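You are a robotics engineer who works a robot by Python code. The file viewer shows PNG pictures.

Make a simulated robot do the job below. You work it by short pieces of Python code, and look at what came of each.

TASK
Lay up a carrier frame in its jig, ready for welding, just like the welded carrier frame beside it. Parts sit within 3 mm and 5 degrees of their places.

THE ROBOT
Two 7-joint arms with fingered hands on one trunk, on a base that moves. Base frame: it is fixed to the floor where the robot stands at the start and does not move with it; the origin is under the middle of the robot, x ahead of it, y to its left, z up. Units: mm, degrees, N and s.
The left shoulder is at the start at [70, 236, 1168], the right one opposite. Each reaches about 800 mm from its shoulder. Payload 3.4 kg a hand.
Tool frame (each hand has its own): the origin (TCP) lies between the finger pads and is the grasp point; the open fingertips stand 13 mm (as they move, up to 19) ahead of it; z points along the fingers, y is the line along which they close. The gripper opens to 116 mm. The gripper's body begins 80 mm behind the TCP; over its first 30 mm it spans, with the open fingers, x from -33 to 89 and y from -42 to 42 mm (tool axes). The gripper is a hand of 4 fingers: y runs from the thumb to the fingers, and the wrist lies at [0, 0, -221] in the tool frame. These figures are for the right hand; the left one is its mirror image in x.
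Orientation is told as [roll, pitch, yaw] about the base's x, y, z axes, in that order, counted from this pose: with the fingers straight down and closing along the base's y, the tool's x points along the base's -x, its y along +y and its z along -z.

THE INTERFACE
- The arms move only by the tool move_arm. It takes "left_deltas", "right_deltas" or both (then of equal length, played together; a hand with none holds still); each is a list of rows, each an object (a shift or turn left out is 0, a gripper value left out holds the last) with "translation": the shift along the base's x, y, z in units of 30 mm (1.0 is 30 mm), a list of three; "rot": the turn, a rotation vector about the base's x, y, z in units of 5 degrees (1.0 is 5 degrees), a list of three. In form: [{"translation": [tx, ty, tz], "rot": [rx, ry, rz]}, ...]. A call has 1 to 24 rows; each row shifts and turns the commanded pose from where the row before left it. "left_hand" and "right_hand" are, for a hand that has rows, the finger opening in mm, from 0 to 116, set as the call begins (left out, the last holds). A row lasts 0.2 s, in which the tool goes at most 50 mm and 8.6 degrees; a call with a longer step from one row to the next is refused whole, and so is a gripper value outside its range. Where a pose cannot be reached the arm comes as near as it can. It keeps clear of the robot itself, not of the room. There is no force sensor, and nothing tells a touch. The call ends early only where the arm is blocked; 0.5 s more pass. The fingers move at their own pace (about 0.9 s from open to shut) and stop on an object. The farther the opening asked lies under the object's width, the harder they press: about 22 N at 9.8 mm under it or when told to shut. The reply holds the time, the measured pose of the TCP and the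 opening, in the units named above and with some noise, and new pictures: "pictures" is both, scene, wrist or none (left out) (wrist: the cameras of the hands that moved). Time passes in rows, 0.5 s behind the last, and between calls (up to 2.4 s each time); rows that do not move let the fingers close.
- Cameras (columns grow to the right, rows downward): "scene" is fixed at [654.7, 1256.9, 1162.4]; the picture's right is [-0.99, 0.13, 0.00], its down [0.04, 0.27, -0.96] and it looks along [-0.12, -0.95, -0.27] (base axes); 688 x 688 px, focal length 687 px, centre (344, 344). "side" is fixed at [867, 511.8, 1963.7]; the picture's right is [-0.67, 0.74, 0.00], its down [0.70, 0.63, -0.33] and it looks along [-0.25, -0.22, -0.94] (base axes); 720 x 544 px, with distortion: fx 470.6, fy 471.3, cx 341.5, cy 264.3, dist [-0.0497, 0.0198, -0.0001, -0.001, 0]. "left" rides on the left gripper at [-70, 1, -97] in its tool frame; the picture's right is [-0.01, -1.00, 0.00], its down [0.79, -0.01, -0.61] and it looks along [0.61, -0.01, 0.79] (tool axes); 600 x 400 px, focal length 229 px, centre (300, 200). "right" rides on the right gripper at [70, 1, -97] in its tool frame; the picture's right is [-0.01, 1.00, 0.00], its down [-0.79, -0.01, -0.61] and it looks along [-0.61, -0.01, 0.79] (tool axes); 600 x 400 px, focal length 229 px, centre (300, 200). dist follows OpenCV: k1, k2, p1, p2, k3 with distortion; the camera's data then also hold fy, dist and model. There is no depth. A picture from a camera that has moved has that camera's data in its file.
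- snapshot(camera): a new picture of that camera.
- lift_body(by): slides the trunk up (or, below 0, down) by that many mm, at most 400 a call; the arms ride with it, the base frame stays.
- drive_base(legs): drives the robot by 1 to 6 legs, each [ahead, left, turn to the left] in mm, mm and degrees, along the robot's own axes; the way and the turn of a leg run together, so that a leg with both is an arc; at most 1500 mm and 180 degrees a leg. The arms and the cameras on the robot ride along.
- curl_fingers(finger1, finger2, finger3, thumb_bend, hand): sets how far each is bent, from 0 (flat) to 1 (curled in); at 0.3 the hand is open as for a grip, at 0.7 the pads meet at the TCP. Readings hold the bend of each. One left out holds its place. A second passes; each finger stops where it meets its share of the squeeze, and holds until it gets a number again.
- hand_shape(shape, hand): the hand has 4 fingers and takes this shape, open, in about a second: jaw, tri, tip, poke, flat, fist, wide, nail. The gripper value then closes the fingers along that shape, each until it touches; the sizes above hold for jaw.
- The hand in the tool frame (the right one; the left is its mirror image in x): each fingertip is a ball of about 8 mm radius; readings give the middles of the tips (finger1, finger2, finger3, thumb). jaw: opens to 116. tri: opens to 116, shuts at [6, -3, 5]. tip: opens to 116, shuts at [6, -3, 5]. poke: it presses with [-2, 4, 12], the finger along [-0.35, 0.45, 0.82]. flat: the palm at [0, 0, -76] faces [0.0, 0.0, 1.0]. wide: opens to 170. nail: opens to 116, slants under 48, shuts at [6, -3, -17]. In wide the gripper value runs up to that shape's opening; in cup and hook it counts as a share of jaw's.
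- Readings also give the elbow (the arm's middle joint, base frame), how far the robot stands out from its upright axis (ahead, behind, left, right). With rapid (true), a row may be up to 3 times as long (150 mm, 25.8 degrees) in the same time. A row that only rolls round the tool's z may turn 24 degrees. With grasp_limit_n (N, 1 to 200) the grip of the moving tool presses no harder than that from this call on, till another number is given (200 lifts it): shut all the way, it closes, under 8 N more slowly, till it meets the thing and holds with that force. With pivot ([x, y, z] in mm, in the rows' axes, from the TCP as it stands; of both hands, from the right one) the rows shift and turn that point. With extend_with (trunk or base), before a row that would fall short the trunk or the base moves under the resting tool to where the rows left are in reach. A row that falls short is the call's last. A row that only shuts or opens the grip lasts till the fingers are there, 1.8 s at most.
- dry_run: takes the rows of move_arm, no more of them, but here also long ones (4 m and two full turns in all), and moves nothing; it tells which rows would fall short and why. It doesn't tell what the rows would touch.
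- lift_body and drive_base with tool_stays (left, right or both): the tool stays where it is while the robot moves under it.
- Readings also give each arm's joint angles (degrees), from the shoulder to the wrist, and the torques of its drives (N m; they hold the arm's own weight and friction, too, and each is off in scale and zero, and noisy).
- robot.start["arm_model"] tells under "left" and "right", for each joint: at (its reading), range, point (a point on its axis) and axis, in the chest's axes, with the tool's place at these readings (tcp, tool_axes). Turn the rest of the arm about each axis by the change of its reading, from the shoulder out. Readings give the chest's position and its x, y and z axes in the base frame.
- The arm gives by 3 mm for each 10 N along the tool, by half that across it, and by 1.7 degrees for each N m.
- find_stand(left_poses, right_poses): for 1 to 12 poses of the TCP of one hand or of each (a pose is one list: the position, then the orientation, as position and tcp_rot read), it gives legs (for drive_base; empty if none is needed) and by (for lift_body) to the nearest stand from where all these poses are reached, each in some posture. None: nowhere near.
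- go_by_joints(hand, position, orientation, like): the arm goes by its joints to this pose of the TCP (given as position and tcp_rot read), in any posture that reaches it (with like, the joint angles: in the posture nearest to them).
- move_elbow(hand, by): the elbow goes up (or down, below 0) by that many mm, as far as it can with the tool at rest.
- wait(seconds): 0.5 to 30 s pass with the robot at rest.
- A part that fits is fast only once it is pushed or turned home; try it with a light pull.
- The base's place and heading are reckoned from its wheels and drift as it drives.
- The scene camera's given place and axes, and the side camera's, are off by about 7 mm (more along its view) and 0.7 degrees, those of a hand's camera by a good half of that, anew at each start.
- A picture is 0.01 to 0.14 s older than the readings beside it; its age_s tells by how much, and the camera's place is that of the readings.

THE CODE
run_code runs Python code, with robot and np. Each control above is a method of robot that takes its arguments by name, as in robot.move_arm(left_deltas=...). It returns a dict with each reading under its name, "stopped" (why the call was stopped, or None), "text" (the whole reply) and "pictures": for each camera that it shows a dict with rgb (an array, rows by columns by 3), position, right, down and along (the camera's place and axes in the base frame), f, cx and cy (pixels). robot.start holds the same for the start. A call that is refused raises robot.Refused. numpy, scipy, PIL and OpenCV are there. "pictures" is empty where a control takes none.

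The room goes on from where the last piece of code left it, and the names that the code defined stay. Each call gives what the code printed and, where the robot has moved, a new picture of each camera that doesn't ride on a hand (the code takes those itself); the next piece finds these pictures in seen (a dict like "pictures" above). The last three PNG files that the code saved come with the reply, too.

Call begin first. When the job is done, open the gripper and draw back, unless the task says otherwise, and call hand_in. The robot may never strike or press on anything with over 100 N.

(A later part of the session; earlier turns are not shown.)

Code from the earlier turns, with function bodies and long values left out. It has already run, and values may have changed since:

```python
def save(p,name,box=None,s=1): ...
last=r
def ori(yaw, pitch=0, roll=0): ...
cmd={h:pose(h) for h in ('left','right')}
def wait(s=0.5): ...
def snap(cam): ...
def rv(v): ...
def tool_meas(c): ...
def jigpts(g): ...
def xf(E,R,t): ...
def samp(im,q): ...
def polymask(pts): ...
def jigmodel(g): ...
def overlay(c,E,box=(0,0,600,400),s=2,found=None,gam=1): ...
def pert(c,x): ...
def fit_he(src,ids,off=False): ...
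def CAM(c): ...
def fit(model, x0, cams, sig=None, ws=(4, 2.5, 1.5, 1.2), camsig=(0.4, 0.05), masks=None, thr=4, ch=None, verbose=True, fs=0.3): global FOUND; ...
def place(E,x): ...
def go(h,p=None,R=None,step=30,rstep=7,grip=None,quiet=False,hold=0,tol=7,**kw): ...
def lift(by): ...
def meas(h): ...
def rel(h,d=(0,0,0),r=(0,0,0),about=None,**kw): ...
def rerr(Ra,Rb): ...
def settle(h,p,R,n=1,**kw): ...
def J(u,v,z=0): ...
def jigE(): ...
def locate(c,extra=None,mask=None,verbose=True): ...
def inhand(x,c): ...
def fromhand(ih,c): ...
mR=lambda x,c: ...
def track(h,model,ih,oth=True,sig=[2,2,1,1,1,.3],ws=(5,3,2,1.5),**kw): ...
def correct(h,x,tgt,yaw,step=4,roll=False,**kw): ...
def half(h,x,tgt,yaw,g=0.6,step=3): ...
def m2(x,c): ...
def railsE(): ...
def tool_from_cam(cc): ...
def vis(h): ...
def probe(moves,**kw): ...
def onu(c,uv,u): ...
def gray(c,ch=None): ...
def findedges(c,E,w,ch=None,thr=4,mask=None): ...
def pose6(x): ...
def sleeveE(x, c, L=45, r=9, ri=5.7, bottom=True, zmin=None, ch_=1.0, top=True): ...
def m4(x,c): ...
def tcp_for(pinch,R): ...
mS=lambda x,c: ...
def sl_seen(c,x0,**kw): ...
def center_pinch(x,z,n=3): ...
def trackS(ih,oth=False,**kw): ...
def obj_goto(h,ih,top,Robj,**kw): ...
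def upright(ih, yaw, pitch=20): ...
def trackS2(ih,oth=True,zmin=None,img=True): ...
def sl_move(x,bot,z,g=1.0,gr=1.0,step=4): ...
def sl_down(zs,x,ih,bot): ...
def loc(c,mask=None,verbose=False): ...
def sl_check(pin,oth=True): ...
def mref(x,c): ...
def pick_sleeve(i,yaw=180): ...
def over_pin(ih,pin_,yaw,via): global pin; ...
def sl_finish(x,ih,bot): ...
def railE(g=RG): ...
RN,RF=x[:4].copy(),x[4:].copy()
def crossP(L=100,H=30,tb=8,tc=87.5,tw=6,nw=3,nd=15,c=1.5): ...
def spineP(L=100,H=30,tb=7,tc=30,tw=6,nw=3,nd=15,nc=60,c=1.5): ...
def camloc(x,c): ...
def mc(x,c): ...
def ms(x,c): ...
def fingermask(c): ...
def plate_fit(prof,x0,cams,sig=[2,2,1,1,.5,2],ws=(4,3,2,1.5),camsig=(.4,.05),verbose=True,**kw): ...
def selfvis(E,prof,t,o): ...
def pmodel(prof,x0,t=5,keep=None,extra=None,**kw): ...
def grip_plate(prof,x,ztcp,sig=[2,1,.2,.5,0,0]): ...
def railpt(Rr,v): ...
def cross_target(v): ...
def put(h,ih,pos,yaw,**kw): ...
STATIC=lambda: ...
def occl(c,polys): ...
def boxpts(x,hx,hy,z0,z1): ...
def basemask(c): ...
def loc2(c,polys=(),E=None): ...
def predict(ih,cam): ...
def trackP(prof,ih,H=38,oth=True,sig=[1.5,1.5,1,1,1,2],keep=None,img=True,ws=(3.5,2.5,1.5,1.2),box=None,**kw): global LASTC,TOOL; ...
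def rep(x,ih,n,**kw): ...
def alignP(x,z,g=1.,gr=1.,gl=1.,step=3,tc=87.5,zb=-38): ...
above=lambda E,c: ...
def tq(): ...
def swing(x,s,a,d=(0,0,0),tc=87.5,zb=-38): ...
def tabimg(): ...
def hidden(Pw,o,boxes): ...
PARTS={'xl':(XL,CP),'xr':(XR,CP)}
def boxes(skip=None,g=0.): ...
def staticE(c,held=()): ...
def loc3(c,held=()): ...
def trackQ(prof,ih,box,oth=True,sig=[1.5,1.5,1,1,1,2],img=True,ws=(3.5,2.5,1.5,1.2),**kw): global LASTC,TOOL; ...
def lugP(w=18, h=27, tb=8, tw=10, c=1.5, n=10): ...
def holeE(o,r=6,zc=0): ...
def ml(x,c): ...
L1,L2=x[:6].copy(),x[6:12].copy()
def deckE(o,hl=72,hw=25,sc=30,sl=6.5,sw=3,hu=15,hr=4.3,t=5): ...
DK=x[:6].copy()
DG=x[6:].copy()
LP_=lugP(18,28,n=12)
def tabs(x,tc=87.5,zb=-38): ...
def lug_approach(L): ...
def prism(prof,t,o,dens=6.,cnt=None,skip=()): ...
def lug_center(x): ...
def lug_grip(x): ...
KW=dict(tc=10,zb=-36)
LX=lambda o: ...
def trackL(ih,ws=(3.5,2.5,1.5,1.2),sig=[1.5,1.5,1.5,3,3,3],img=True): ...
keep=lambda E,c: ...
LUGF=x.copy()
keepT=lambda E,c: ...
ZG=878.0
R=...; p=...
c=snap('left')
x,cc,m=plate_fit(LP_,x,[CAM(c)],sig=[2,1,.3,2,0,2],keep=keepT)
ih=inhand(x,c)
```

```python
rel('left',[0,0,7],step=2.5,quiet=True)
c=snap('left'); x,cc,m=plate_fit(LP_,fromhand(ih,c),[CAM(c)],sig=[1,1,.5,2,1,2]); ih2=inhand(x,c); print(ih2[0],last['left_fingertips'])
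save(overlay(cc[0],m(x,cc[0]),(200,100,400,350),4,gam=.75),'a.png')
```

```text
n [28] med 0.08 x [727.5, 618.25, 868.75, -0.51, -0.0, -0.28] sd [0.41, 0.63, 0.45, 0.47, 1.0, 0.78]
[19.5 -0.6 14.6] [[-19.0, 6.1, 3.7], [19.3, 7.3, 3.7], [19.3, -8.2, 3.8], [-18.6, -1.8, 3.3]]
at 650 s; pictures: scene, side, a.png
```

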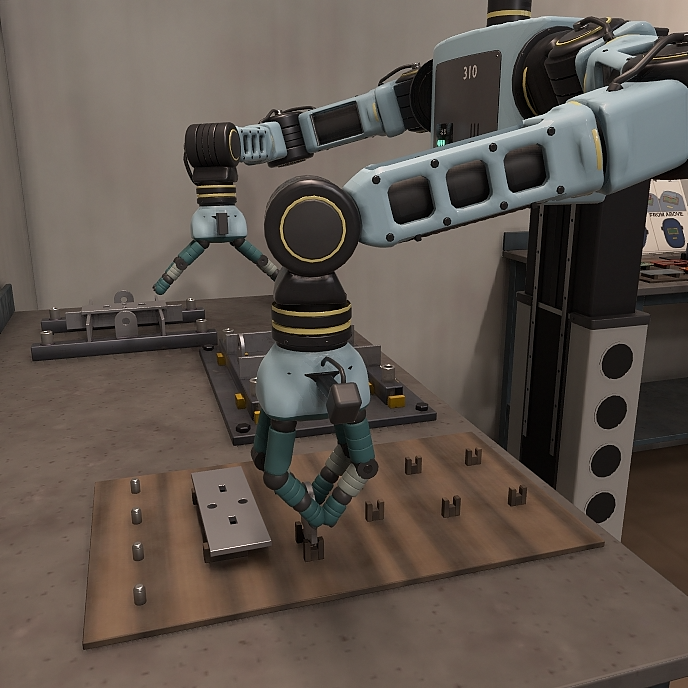

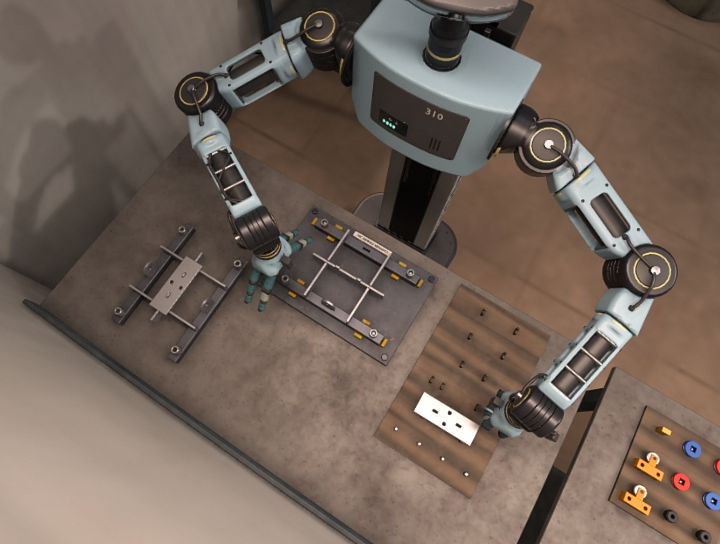

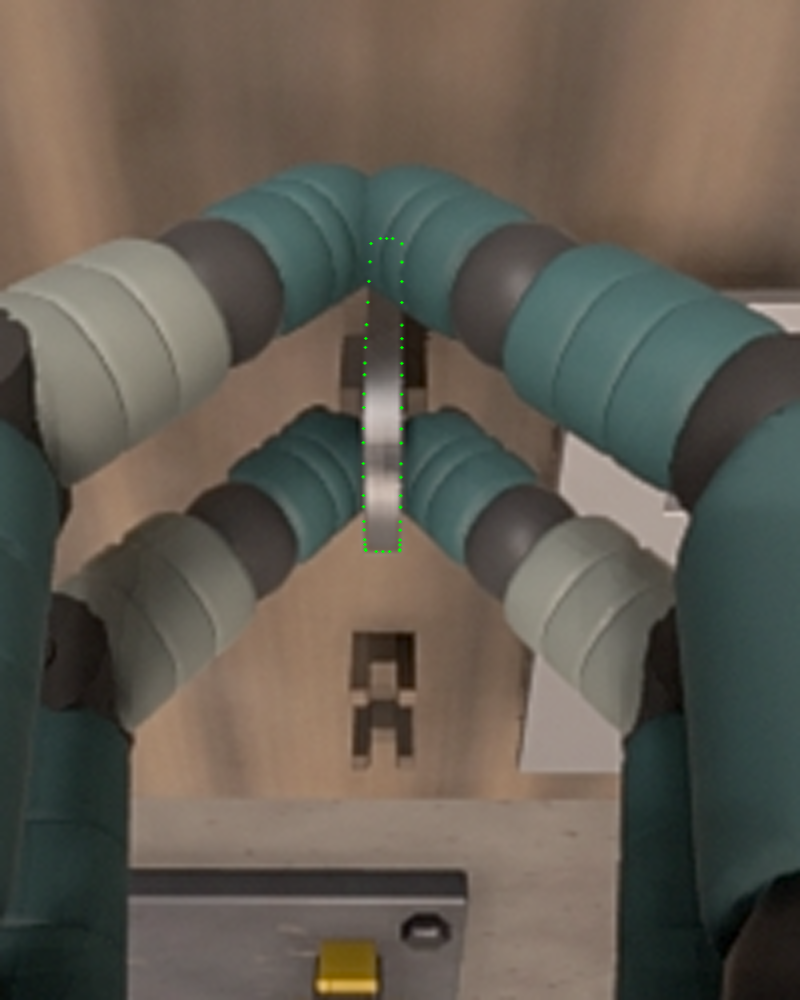

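```python
ih=ih2
rel('left',[0,0,25],step=5,quiet=True); p=cmd['left'][0]; go('left',[p[0],p[1],985],step=15,quiet=True)
go('right',[712,60,960],step=15,quiet=True); go('right',[645,85,950],ori(135,-5),step=15,rstep=6)
TG=railpt(RN,0)+[0,0,28]; TY=RN[3]; print(TG,TY)
go('left',[600,400,985],step=22,quiet=True)
put('left',ih,TG+[0,0,85],TY,step=20); wait(0.5)
put('left',ih,TG+[0,0,30],TY,step=10); wait(0.5)
x,ih,e=trackL(ih,sig=[1.5,1.,.7,2,2,2])
```

```text
right p [646.4  85.5 949.2] rpy [  0.4  -5.1 134.8] err [ 1.4  0.5 -0.8] [-0.2  0.4 -0.2] grip 170.1 q [74, 41, -84, 116, 82, -89, -151] stop None
[536.2 189.4 883.9] -0.6023126050006923
left p [537.1 208.6 983.2] rpy [ 0.1  0.2 89.3] err [ 1.2 -0.4 -0.2] [-0.  -0.1  0. ] grip 0.1 q [74, 25, -84, 131, -101, 98, 104] stop None
left p [535.4 209.6 929.2] rpy [ 0.3  0.2 89.4] err [-0.5  0.6  0.8] [-0.   0.1  0.1] grip 0.1 q [70, 26, -91, 129, -110, 93, 102] stop None
foot [-0.04, 1.61, 22.99] yaw -0.16 tilt 0.26 lean 0.83 inhand [18.87, -0.46, 14.05] [27, 50, 219, 325]
at 666 s; pictures: scene, side, a.png
```

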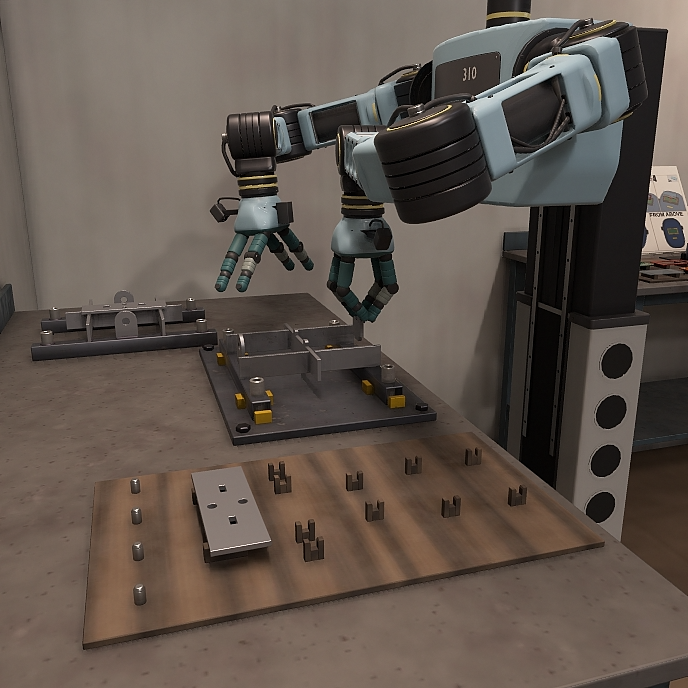

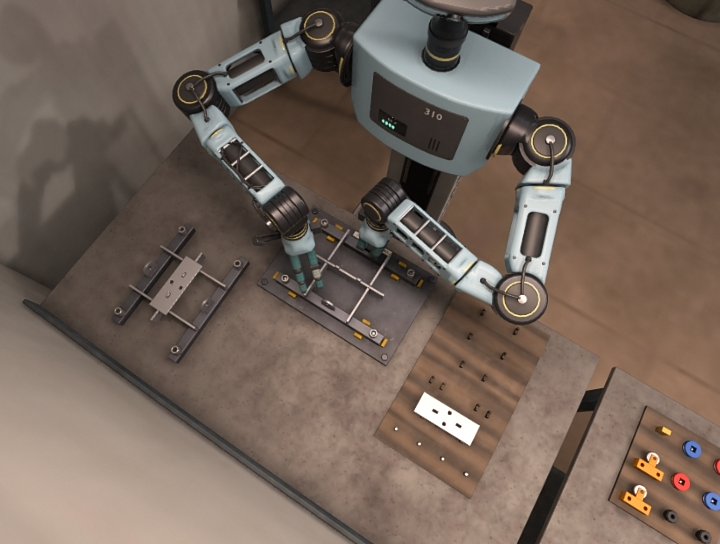

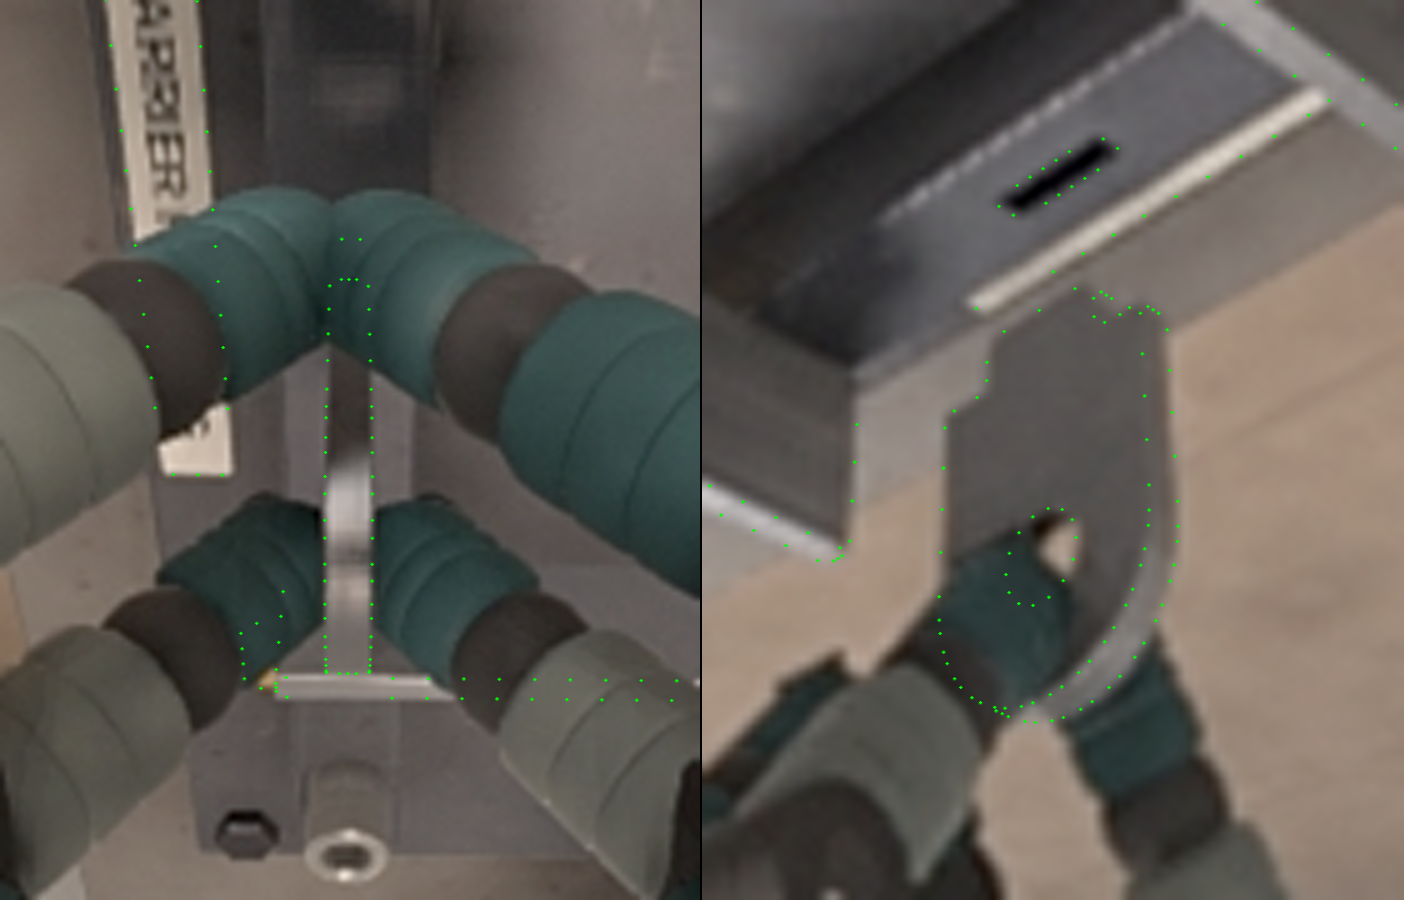

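```python
SG=[1.5,.7,.7,2,1.5,2]
alignP(x,8,step=5,**KW); x,ih,e=trackL(ih,sig=SG,img=False)
alignP(x,2.5,g=.8,gr=.6,gl=.6,step=3,**KW); x,ih,e=trackL(ih,sig=SG)
```

```text
foot [0.03, 0.63, 8.77] yaw -0.07 tilt 0.32 lean 0.36 inhand [18.81, -0.45, 13.7] [30, 47, 226, 320]
foot [-0.3, 0.52, 2.92] yaw 0.12 tilt -0.05 lean -0.14 inhand [18.78, -0.48, 13.67] [28, 63, 223, 308]
at 668 s; pictures: scene, side, a.png
```

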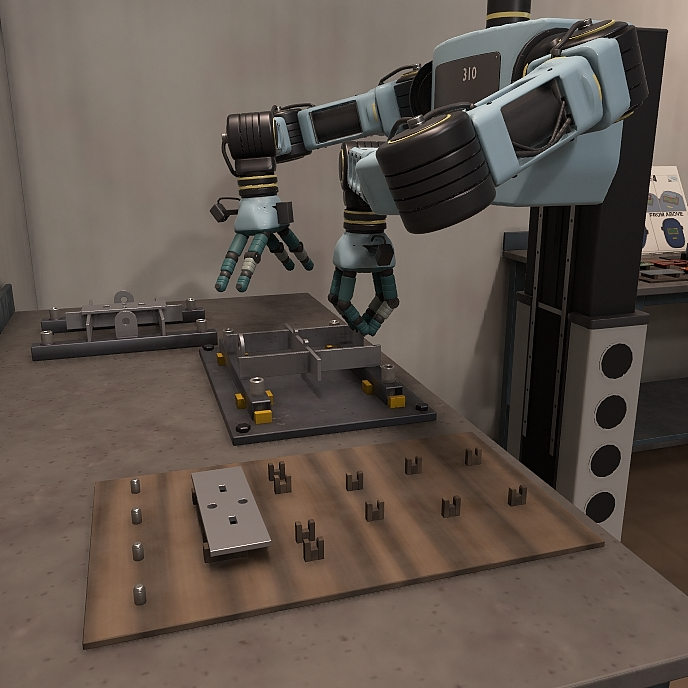

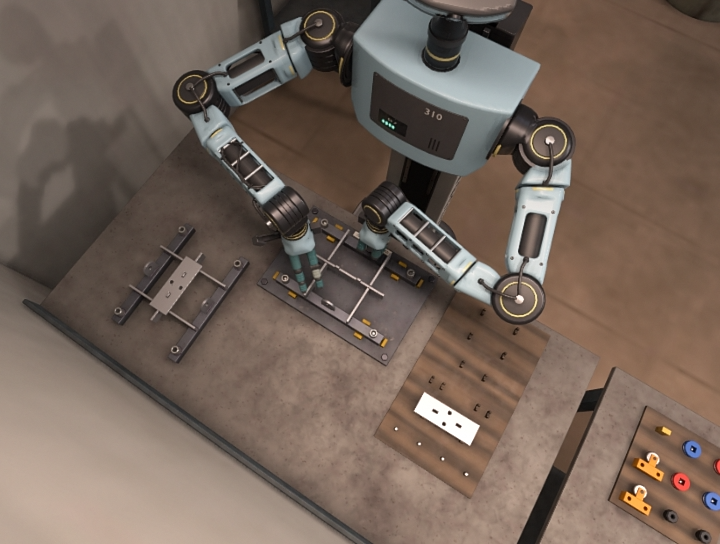

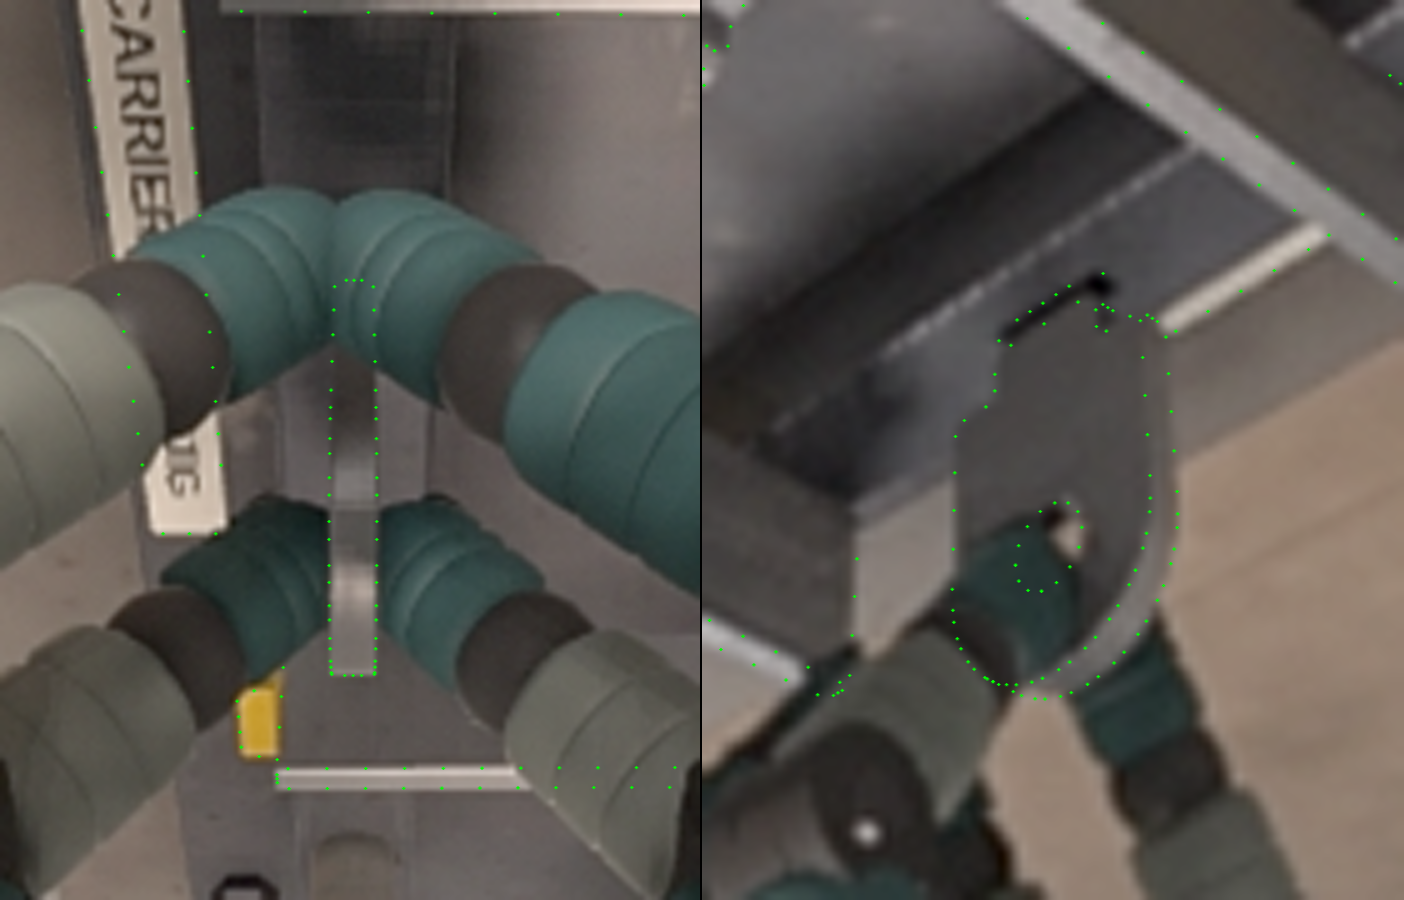

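```python
alignP(x,0.8,g=.8,gr=0,gl=0,step=1.5,**KW); x,ih,e=trackL(ih,sig=SG,img=False); print(tq())
if abs(e[0])<0.4 and abs(e[1])<1.2:
    rel('left',[0,0,-1.5-e[2]],step=1.2,quiet=True); print(tq())
x,ih,e=trackL(ih,sig=SG)
```

```text
foot [-0.01, -0.84, 0.11] yaw 0.19 tilt -0.35 lean -0.61 inhand [19.02, -0.62, 13.91] [28, 55, 214, 301]
[8.9, 0.3, 5.4, 2.9, -0.1, -0.0, -0.1]
[9.4, 0.1, 5.8, 3.0, 0.0, 0.1, -0.0]
foot [0.04, -0.66, -1.93] yaw 0.06 tilt -0.35 lean -0.65 inhand [19.07, -0.65, 13.96] [28, 59, 210, 302]
at 670 s; pictures: scene, side, a.png
```

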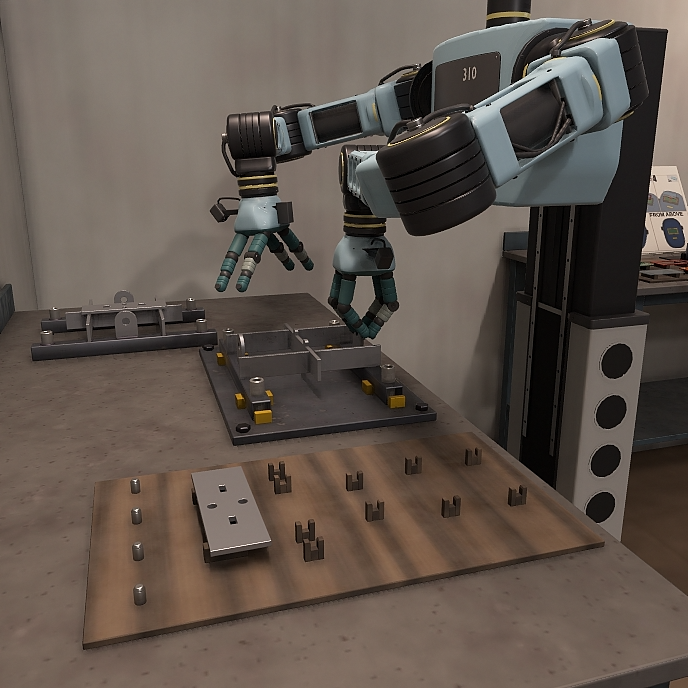

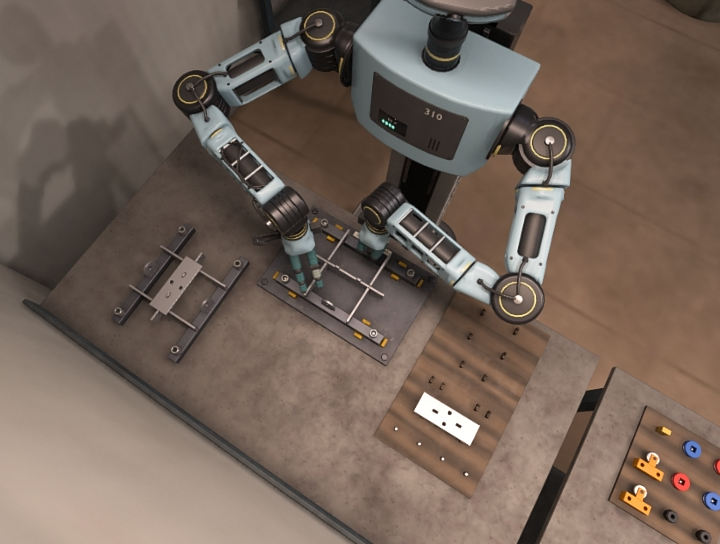

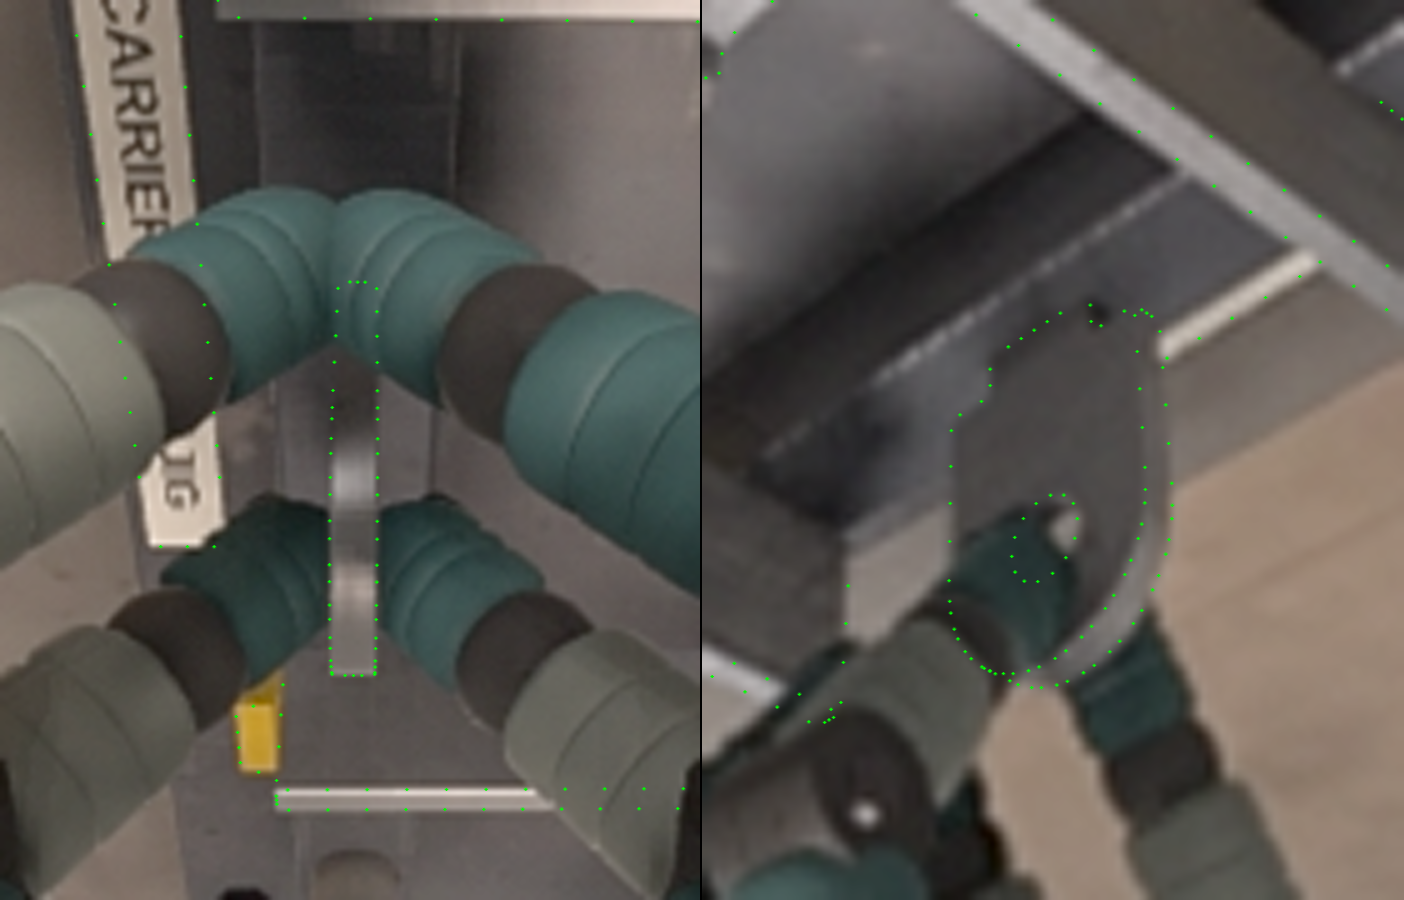

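```python
rel('left',[0,0,-3],step=1.2,quiet=True); print(tq()); x,ih,e=trackL(ih,sig=SG,img=False)
if e[2]<-4:
    rel('left',[0,0,-8.3-e[2]],step=1.2,quiet=True); print(tq())
x,ih,e=trackL(ih,sig=SG)
```

```text
[9.0, 0.2, 5.6, 2.8, -0.1, 0.0, -0.1]
foot [0.08, -0.83, -4.72] yaw 0.40 tilt -0.37 lean -0.57 inhand [19.19, -0.59, 14.08] [29, 50, 206, 298]
[8.9, -0.4, 5.3, 2.8, -0.1, -0.0, -0.1]
foot [1.08, -1.24, -8.43] yaw 0.14 tilt -0.47 lean -1.29 inhand [19.42, -0.81, 14.27] [26, 42, 200, 295]
at 672 s; pictures: scene, side, a.png
```

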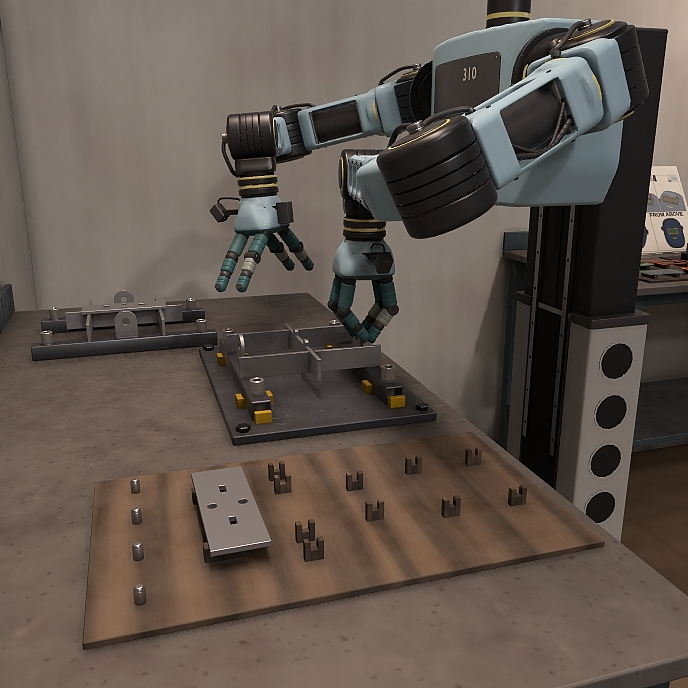

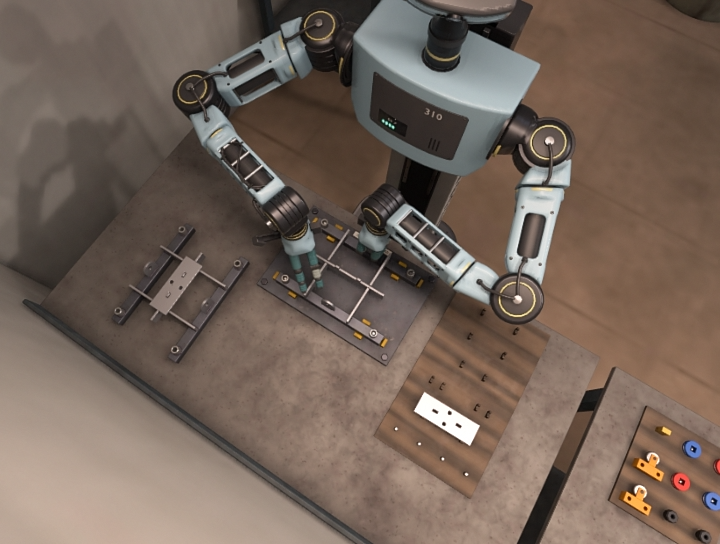

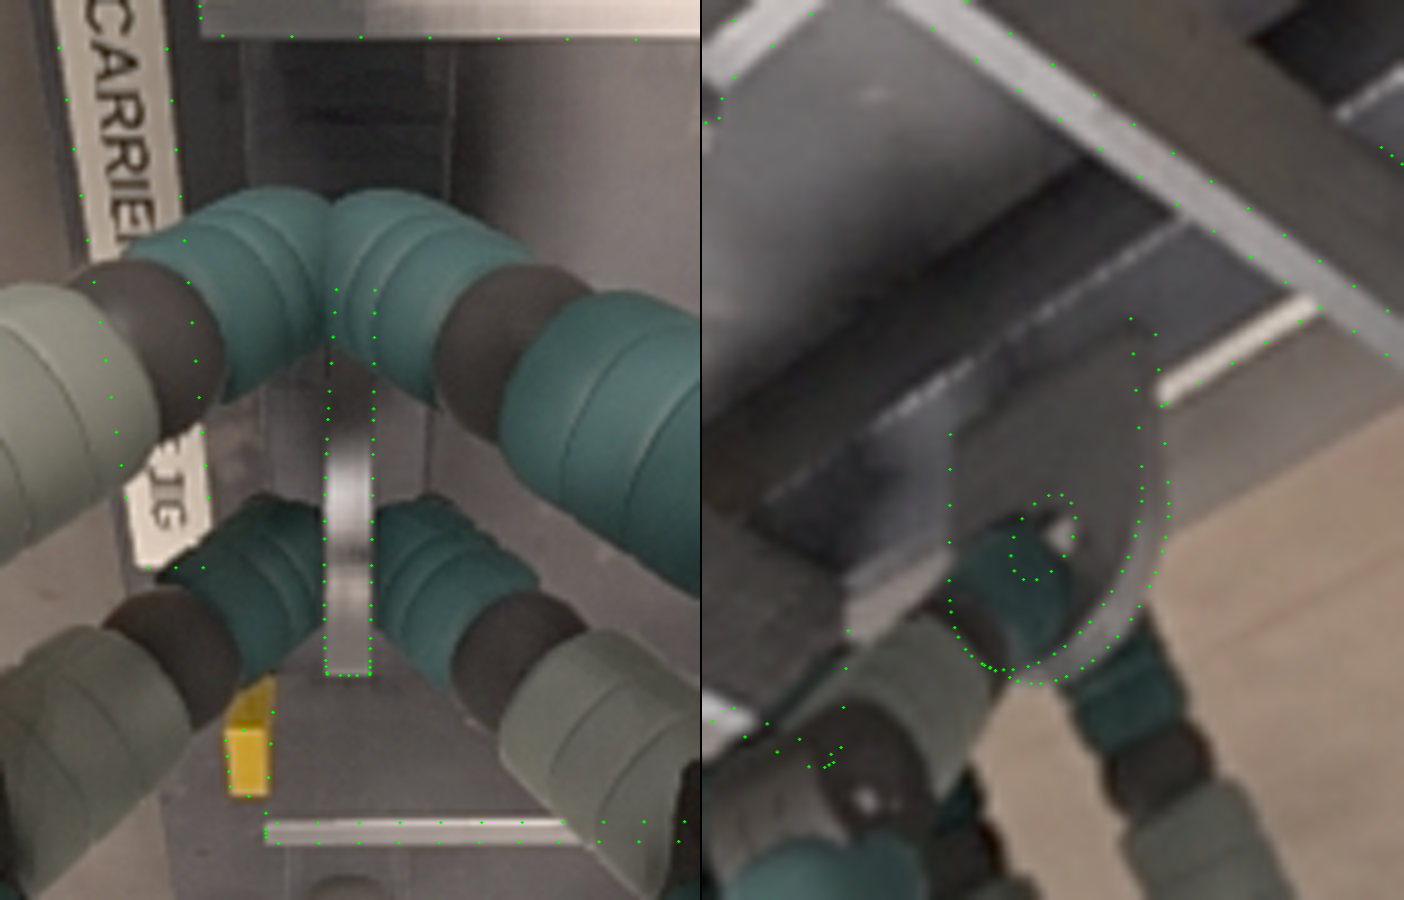

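```python
go('left',grip=9,hold=3,quiet=True)
x,ih,e=trackL(ih,sig=[1.5,1.5,1,3,2,3],img=False)
go('left',grip=26,hold=3,quiet=True)
x,ih,e=trackL(ih,sig=[1.5,1.5,1,3,2,3])
```

```text
foot [0.5, -1.42, -8.36] yaw 0.31 tilt -1.05 lean -0.18 inhand [19.26, -0.98, 14.08] [48, 53, 194, 298]
foot [0.64, -1.13, -8.41] yaw 0.49 tilt -0.44 lean -0.34 inhand [19.35, -1.03, 14.16] [47, 56, 197, 292]
at 675 s; pictures: scene, side, a.png
```

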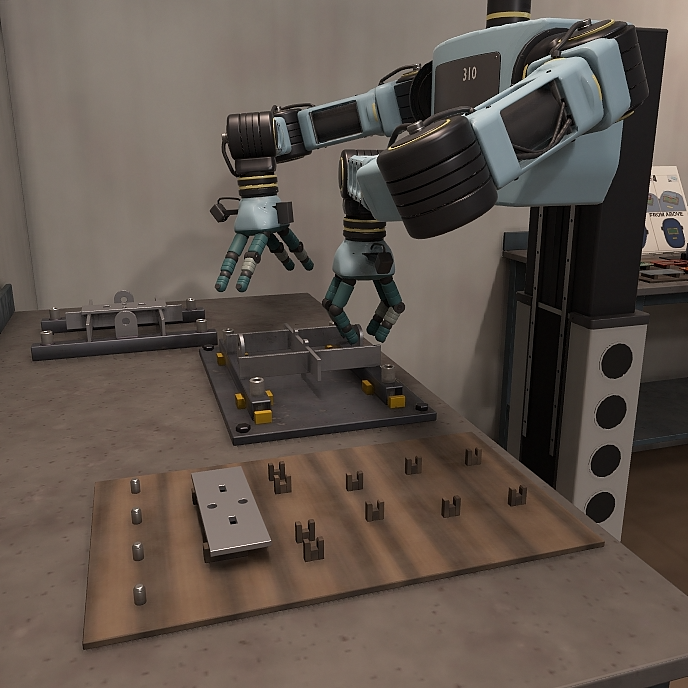

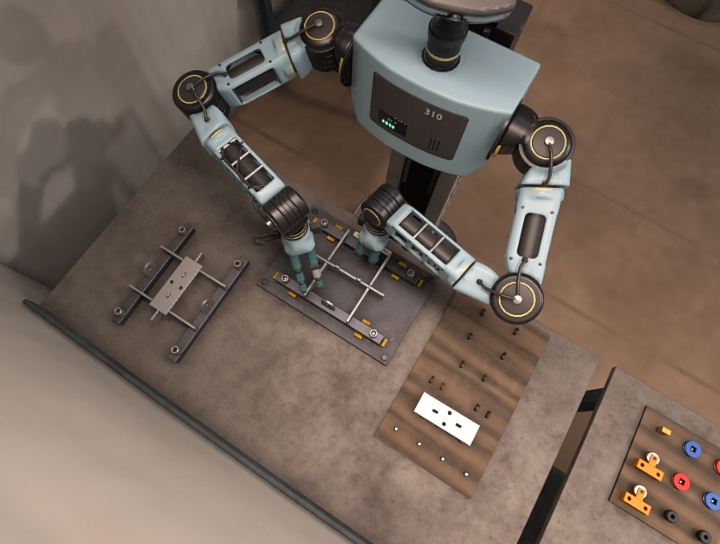

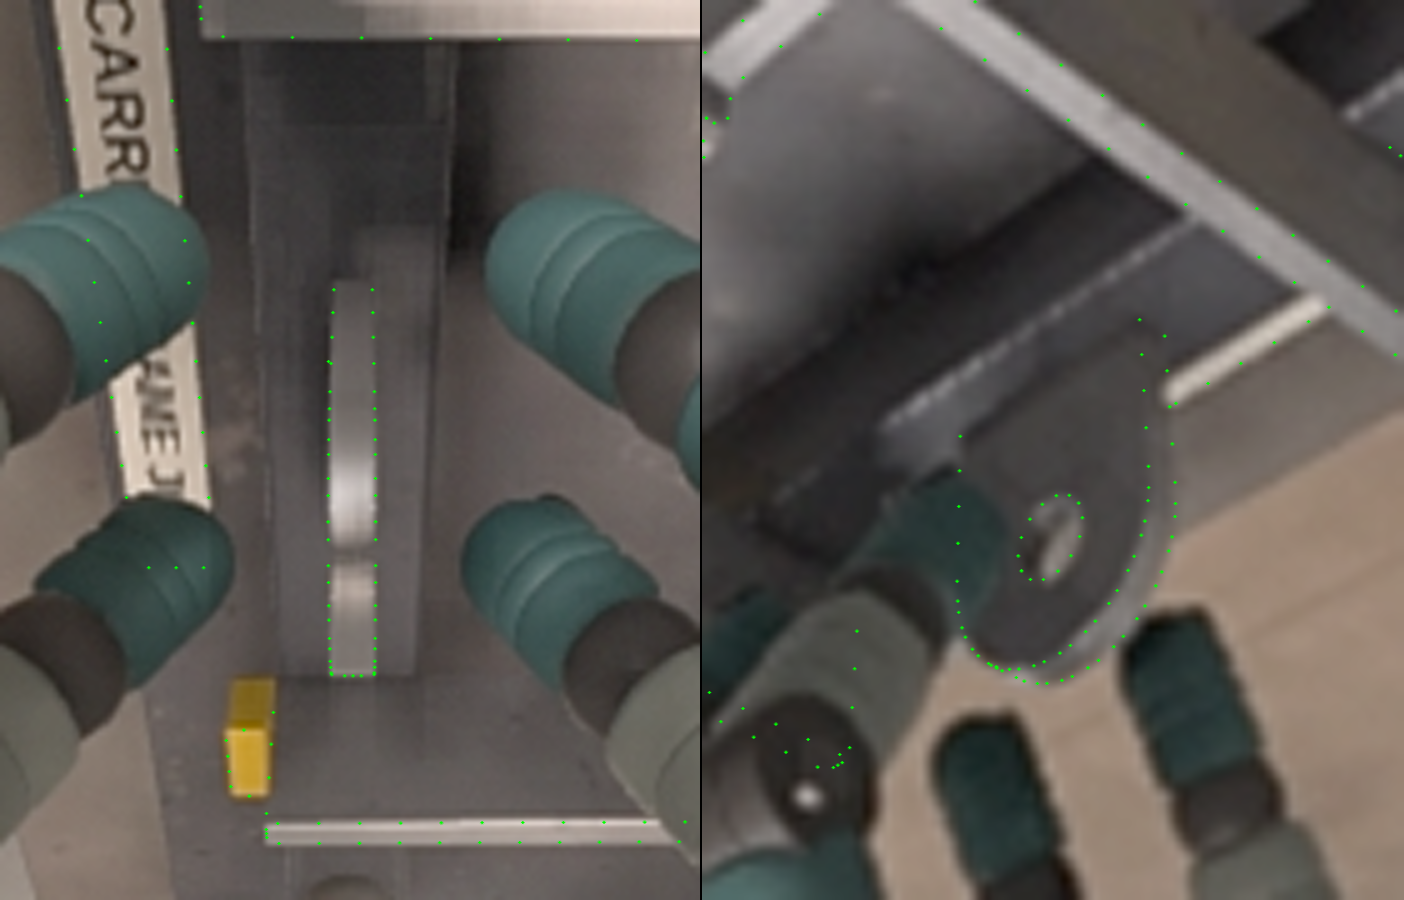

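```python
LUGN=x.copy(); PARTS['lugN']=(LUGN,LP_); print(LUGN)
rel('left',[0,0,40],step=8,quiet=True); rel('left',[0,0,45],step=20,quiet=True)
go('left',[620,400,985],ori(90),step=25,quiet=True)
go('left',[DK[0],DK[1],960],ori(90),step=25,grip=70); wait(.5)
print(DK,DG)
c=snap('left'); save(c['rgb'],'a.png')
```

```text
[536.6 188.5 883.5  -0.1  -0.4  -0.3]
left p [785.6 556.4 961.7] rpy [ 0.4  0.4 89.8] err [-0.9  3.2  1.7] [-0.4  0.4 -0.2] grip 68.3 q [75, 59, -78, 81, -97, 89, 21] stop None
[786.5 553.2 844.    0.2  -0.1  -0.2] [72.  24.9 30.   6.5  3.1 14.   4.2]
at 684 s; pictures: scene, side, a.png
```

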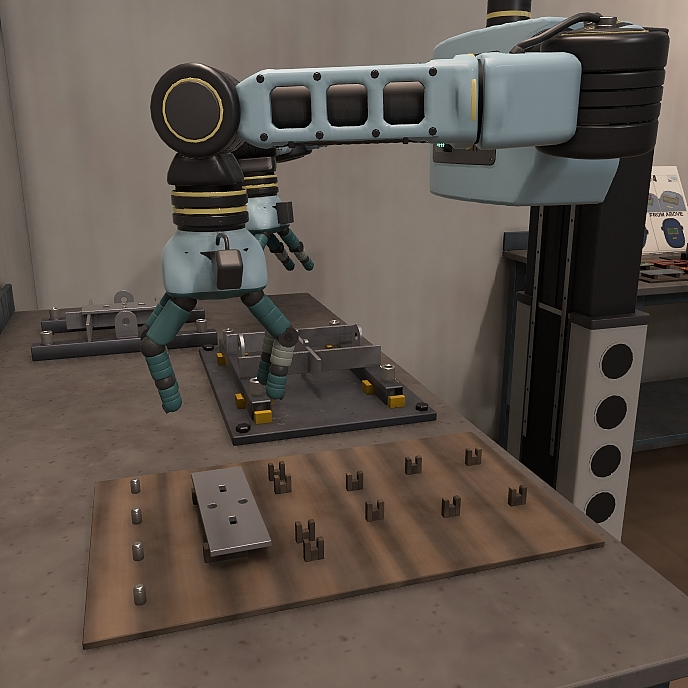

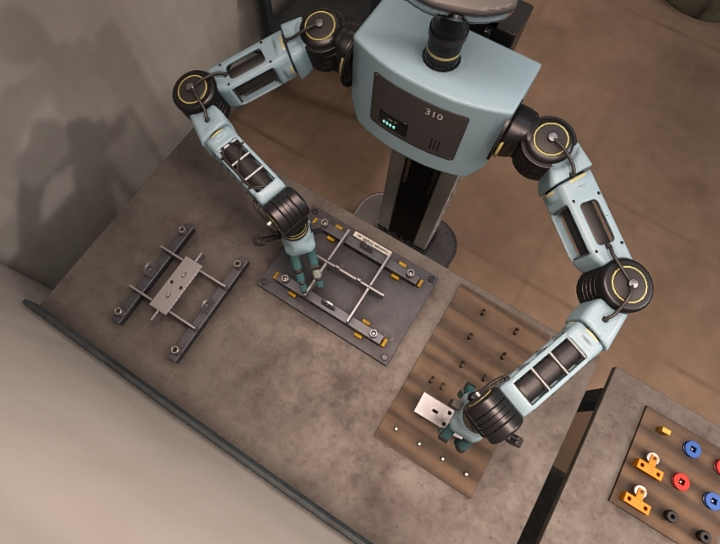

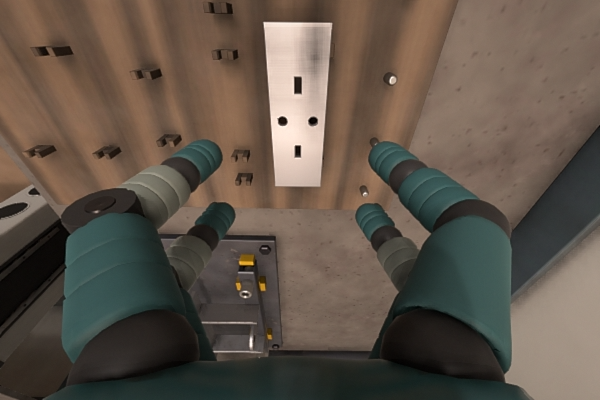

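```python
DE=deckE(0,*DG); dm=lambda x,c:place(DE,x)
def dfit(x0,cams,sig,ws=(4,2.5,1.5,1.2),camsig=(.3,.04),verbose=False,model=None):
    return fit(model or dm,x0,cams,sig=sig,ch='mix',ws=ws,camsig=camsig,masks=[basemask(k) for k in cams],verbose=verbose)
go('left',[DK[0],DK[1],885],ori(90.2),step=12,grip=66); wait(.5)
c=snap('left'); x,cc=dfit(DK,[CAM(c)],[2,2,.5,.5,.3,.3],verbose=True); p,R=tool_meas(c); print(p,last['left_fingertips'])
save(overlay(cc[0],dm(x,0),(150,0,450,330),3,gam=1),'a.png')
```

```text
left p [785.1 553.6 886. ] rpy [ 0.2  0.5 90.4] err [-1.4  0.4  1. ] [-0.5  0.2  0.2] grip 64.6 q [68, 56, -80, 76, -100, 79, 20] stop None
n [84] med 0.12 x [785.75, 552.72, 843.51, 0.22, -0.15, -0.22] sd [0.32, 0.32, 0.29, 0.09, 0.17, 0.28]
[785.6 553.3 885.7] [[-18.4, 40.7, 3.5], [19.9, 41.1, 3.9], [19.2, -40.5, 4.9], [-19.3, -40.7, 3.6]]
at 686 s; pictures: scene, side, a.png
```

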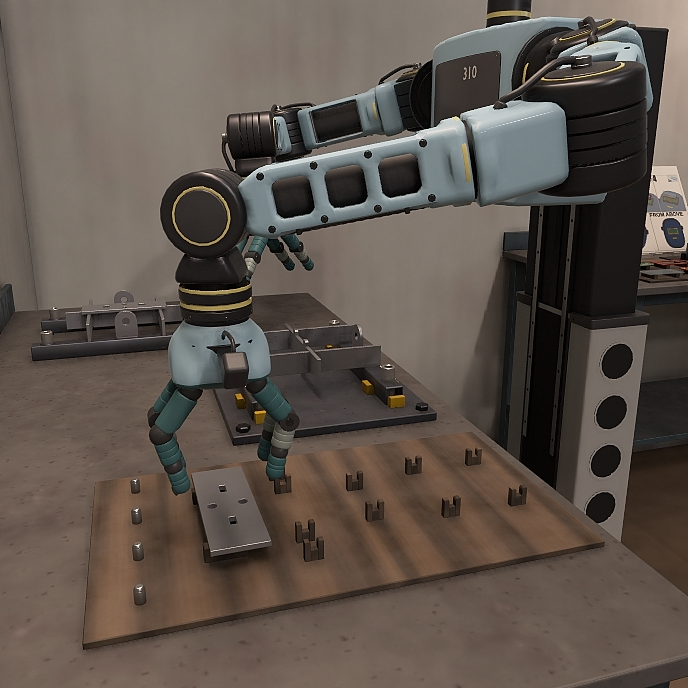

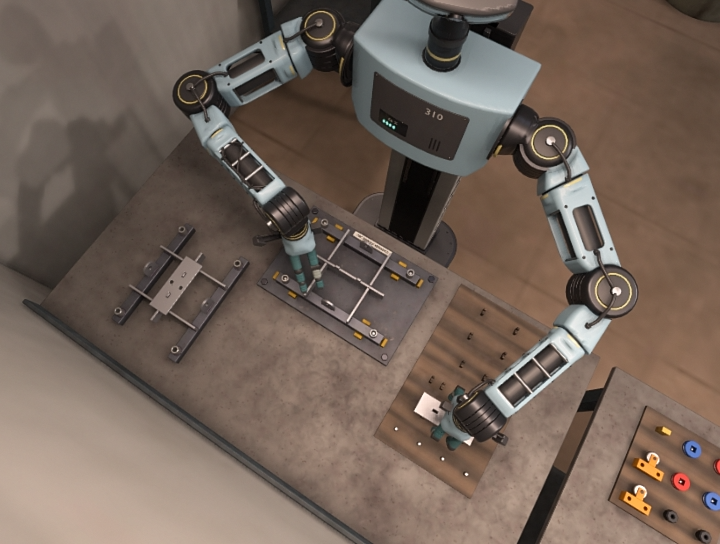

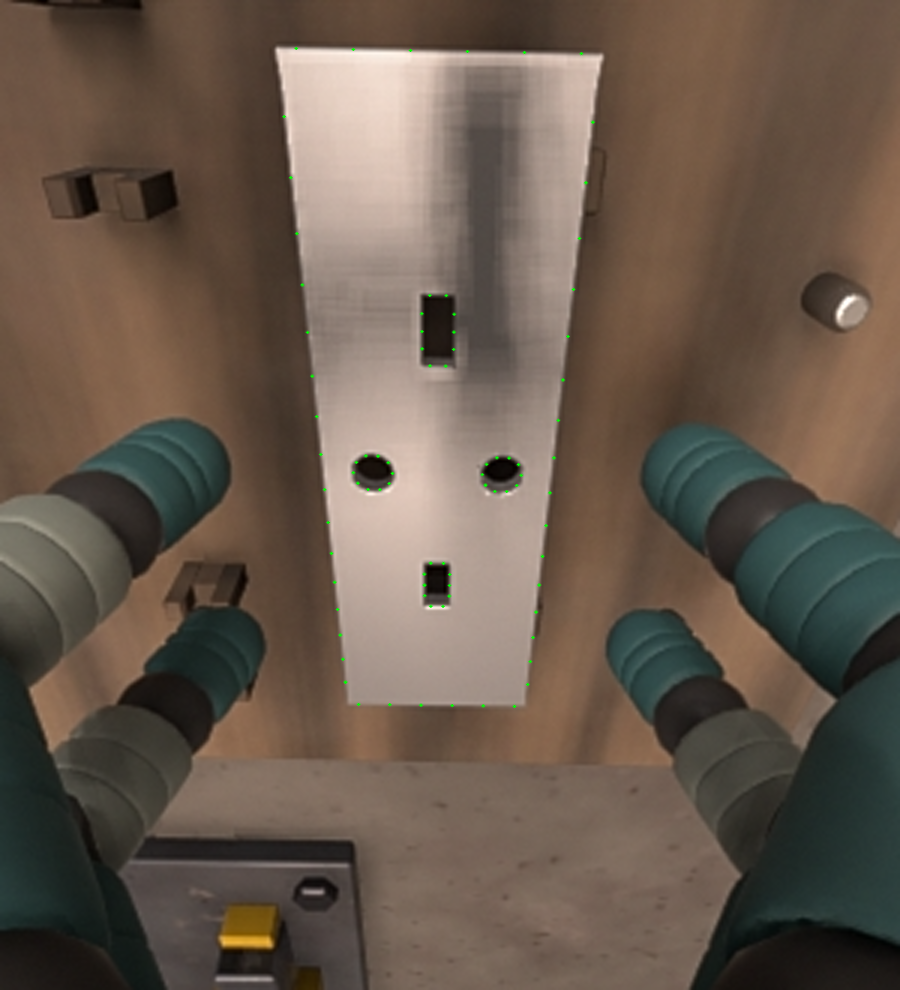

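```python
def drel(x0,sig=[2,2,1.5,.7,.4,.4]):
    c=snap('left'); x,cc=dfit(x0,[CAM(c)],sig); p,R=tool_from_cam(cc[0]); Rx,t=pose6(x)
    return x,cc,p,R,(R.T@(t-p),R.T@Rx)
x,cc,p,R,ih=drel(x)
rel('left',[x[0]-p[0],x[1]-p[1],x[2]+12-p[2]],rerr(ori(90+x[3]),R),step=8,quiet=True)
for k in range(6):
    x,cc,p,R,ih=drel(np.r_[x[:2],843.8,x[3],0,0]); d=x[:3]+[0,0,1.5]-p; r=rerr(ori(90+x[3]),R); print('err',np.round(-d,2).tolist(),np.round(r,2).tolist(),x)
    if abs(d[0])<0.8 and abs(d[1])<1.5 and abs(d[2])<0.5: break
    rel('left',d*[.8,.8,.9 if k==0 else .8],r*.5,step=4,quiet=True)
print(ih[0],last['left_fingertips'])
save(overlay(cc[0],dm(x,0),(150,0,450,360),3,gam=1),'a.png')
```

```text
err [1.09, -0.31, 9.6] [0.1, 0.0, -0.21] [786.  552.4 843.6   0.2  -0.2   0. ]
err [-0.59, -0.4, 1.76] [-0.2, -0.02, 0.2] [786.8 552.9 842.6   0.2  -0.3   0. ]
err [-0.51, 0.51, 0.75] [-0.2, -0.08, 0.16] [786.2 552.9 843.    0.2  -0.2  -0. ]
err [0.26, 0.12, -0.18] [-0.15, -0.04, 0.16] [787.  552.3 843.3   0.2  -0.3  -0. ]
[0.1 0.3 1.3] [[-18.4, 40.7, 3.5], [19.9, 41.1, 3.9], [19.2, -40.5, 4.9], [-19.3, -40.7, 3.6]]
at 689 s; pictures: scene, side, a.png
```

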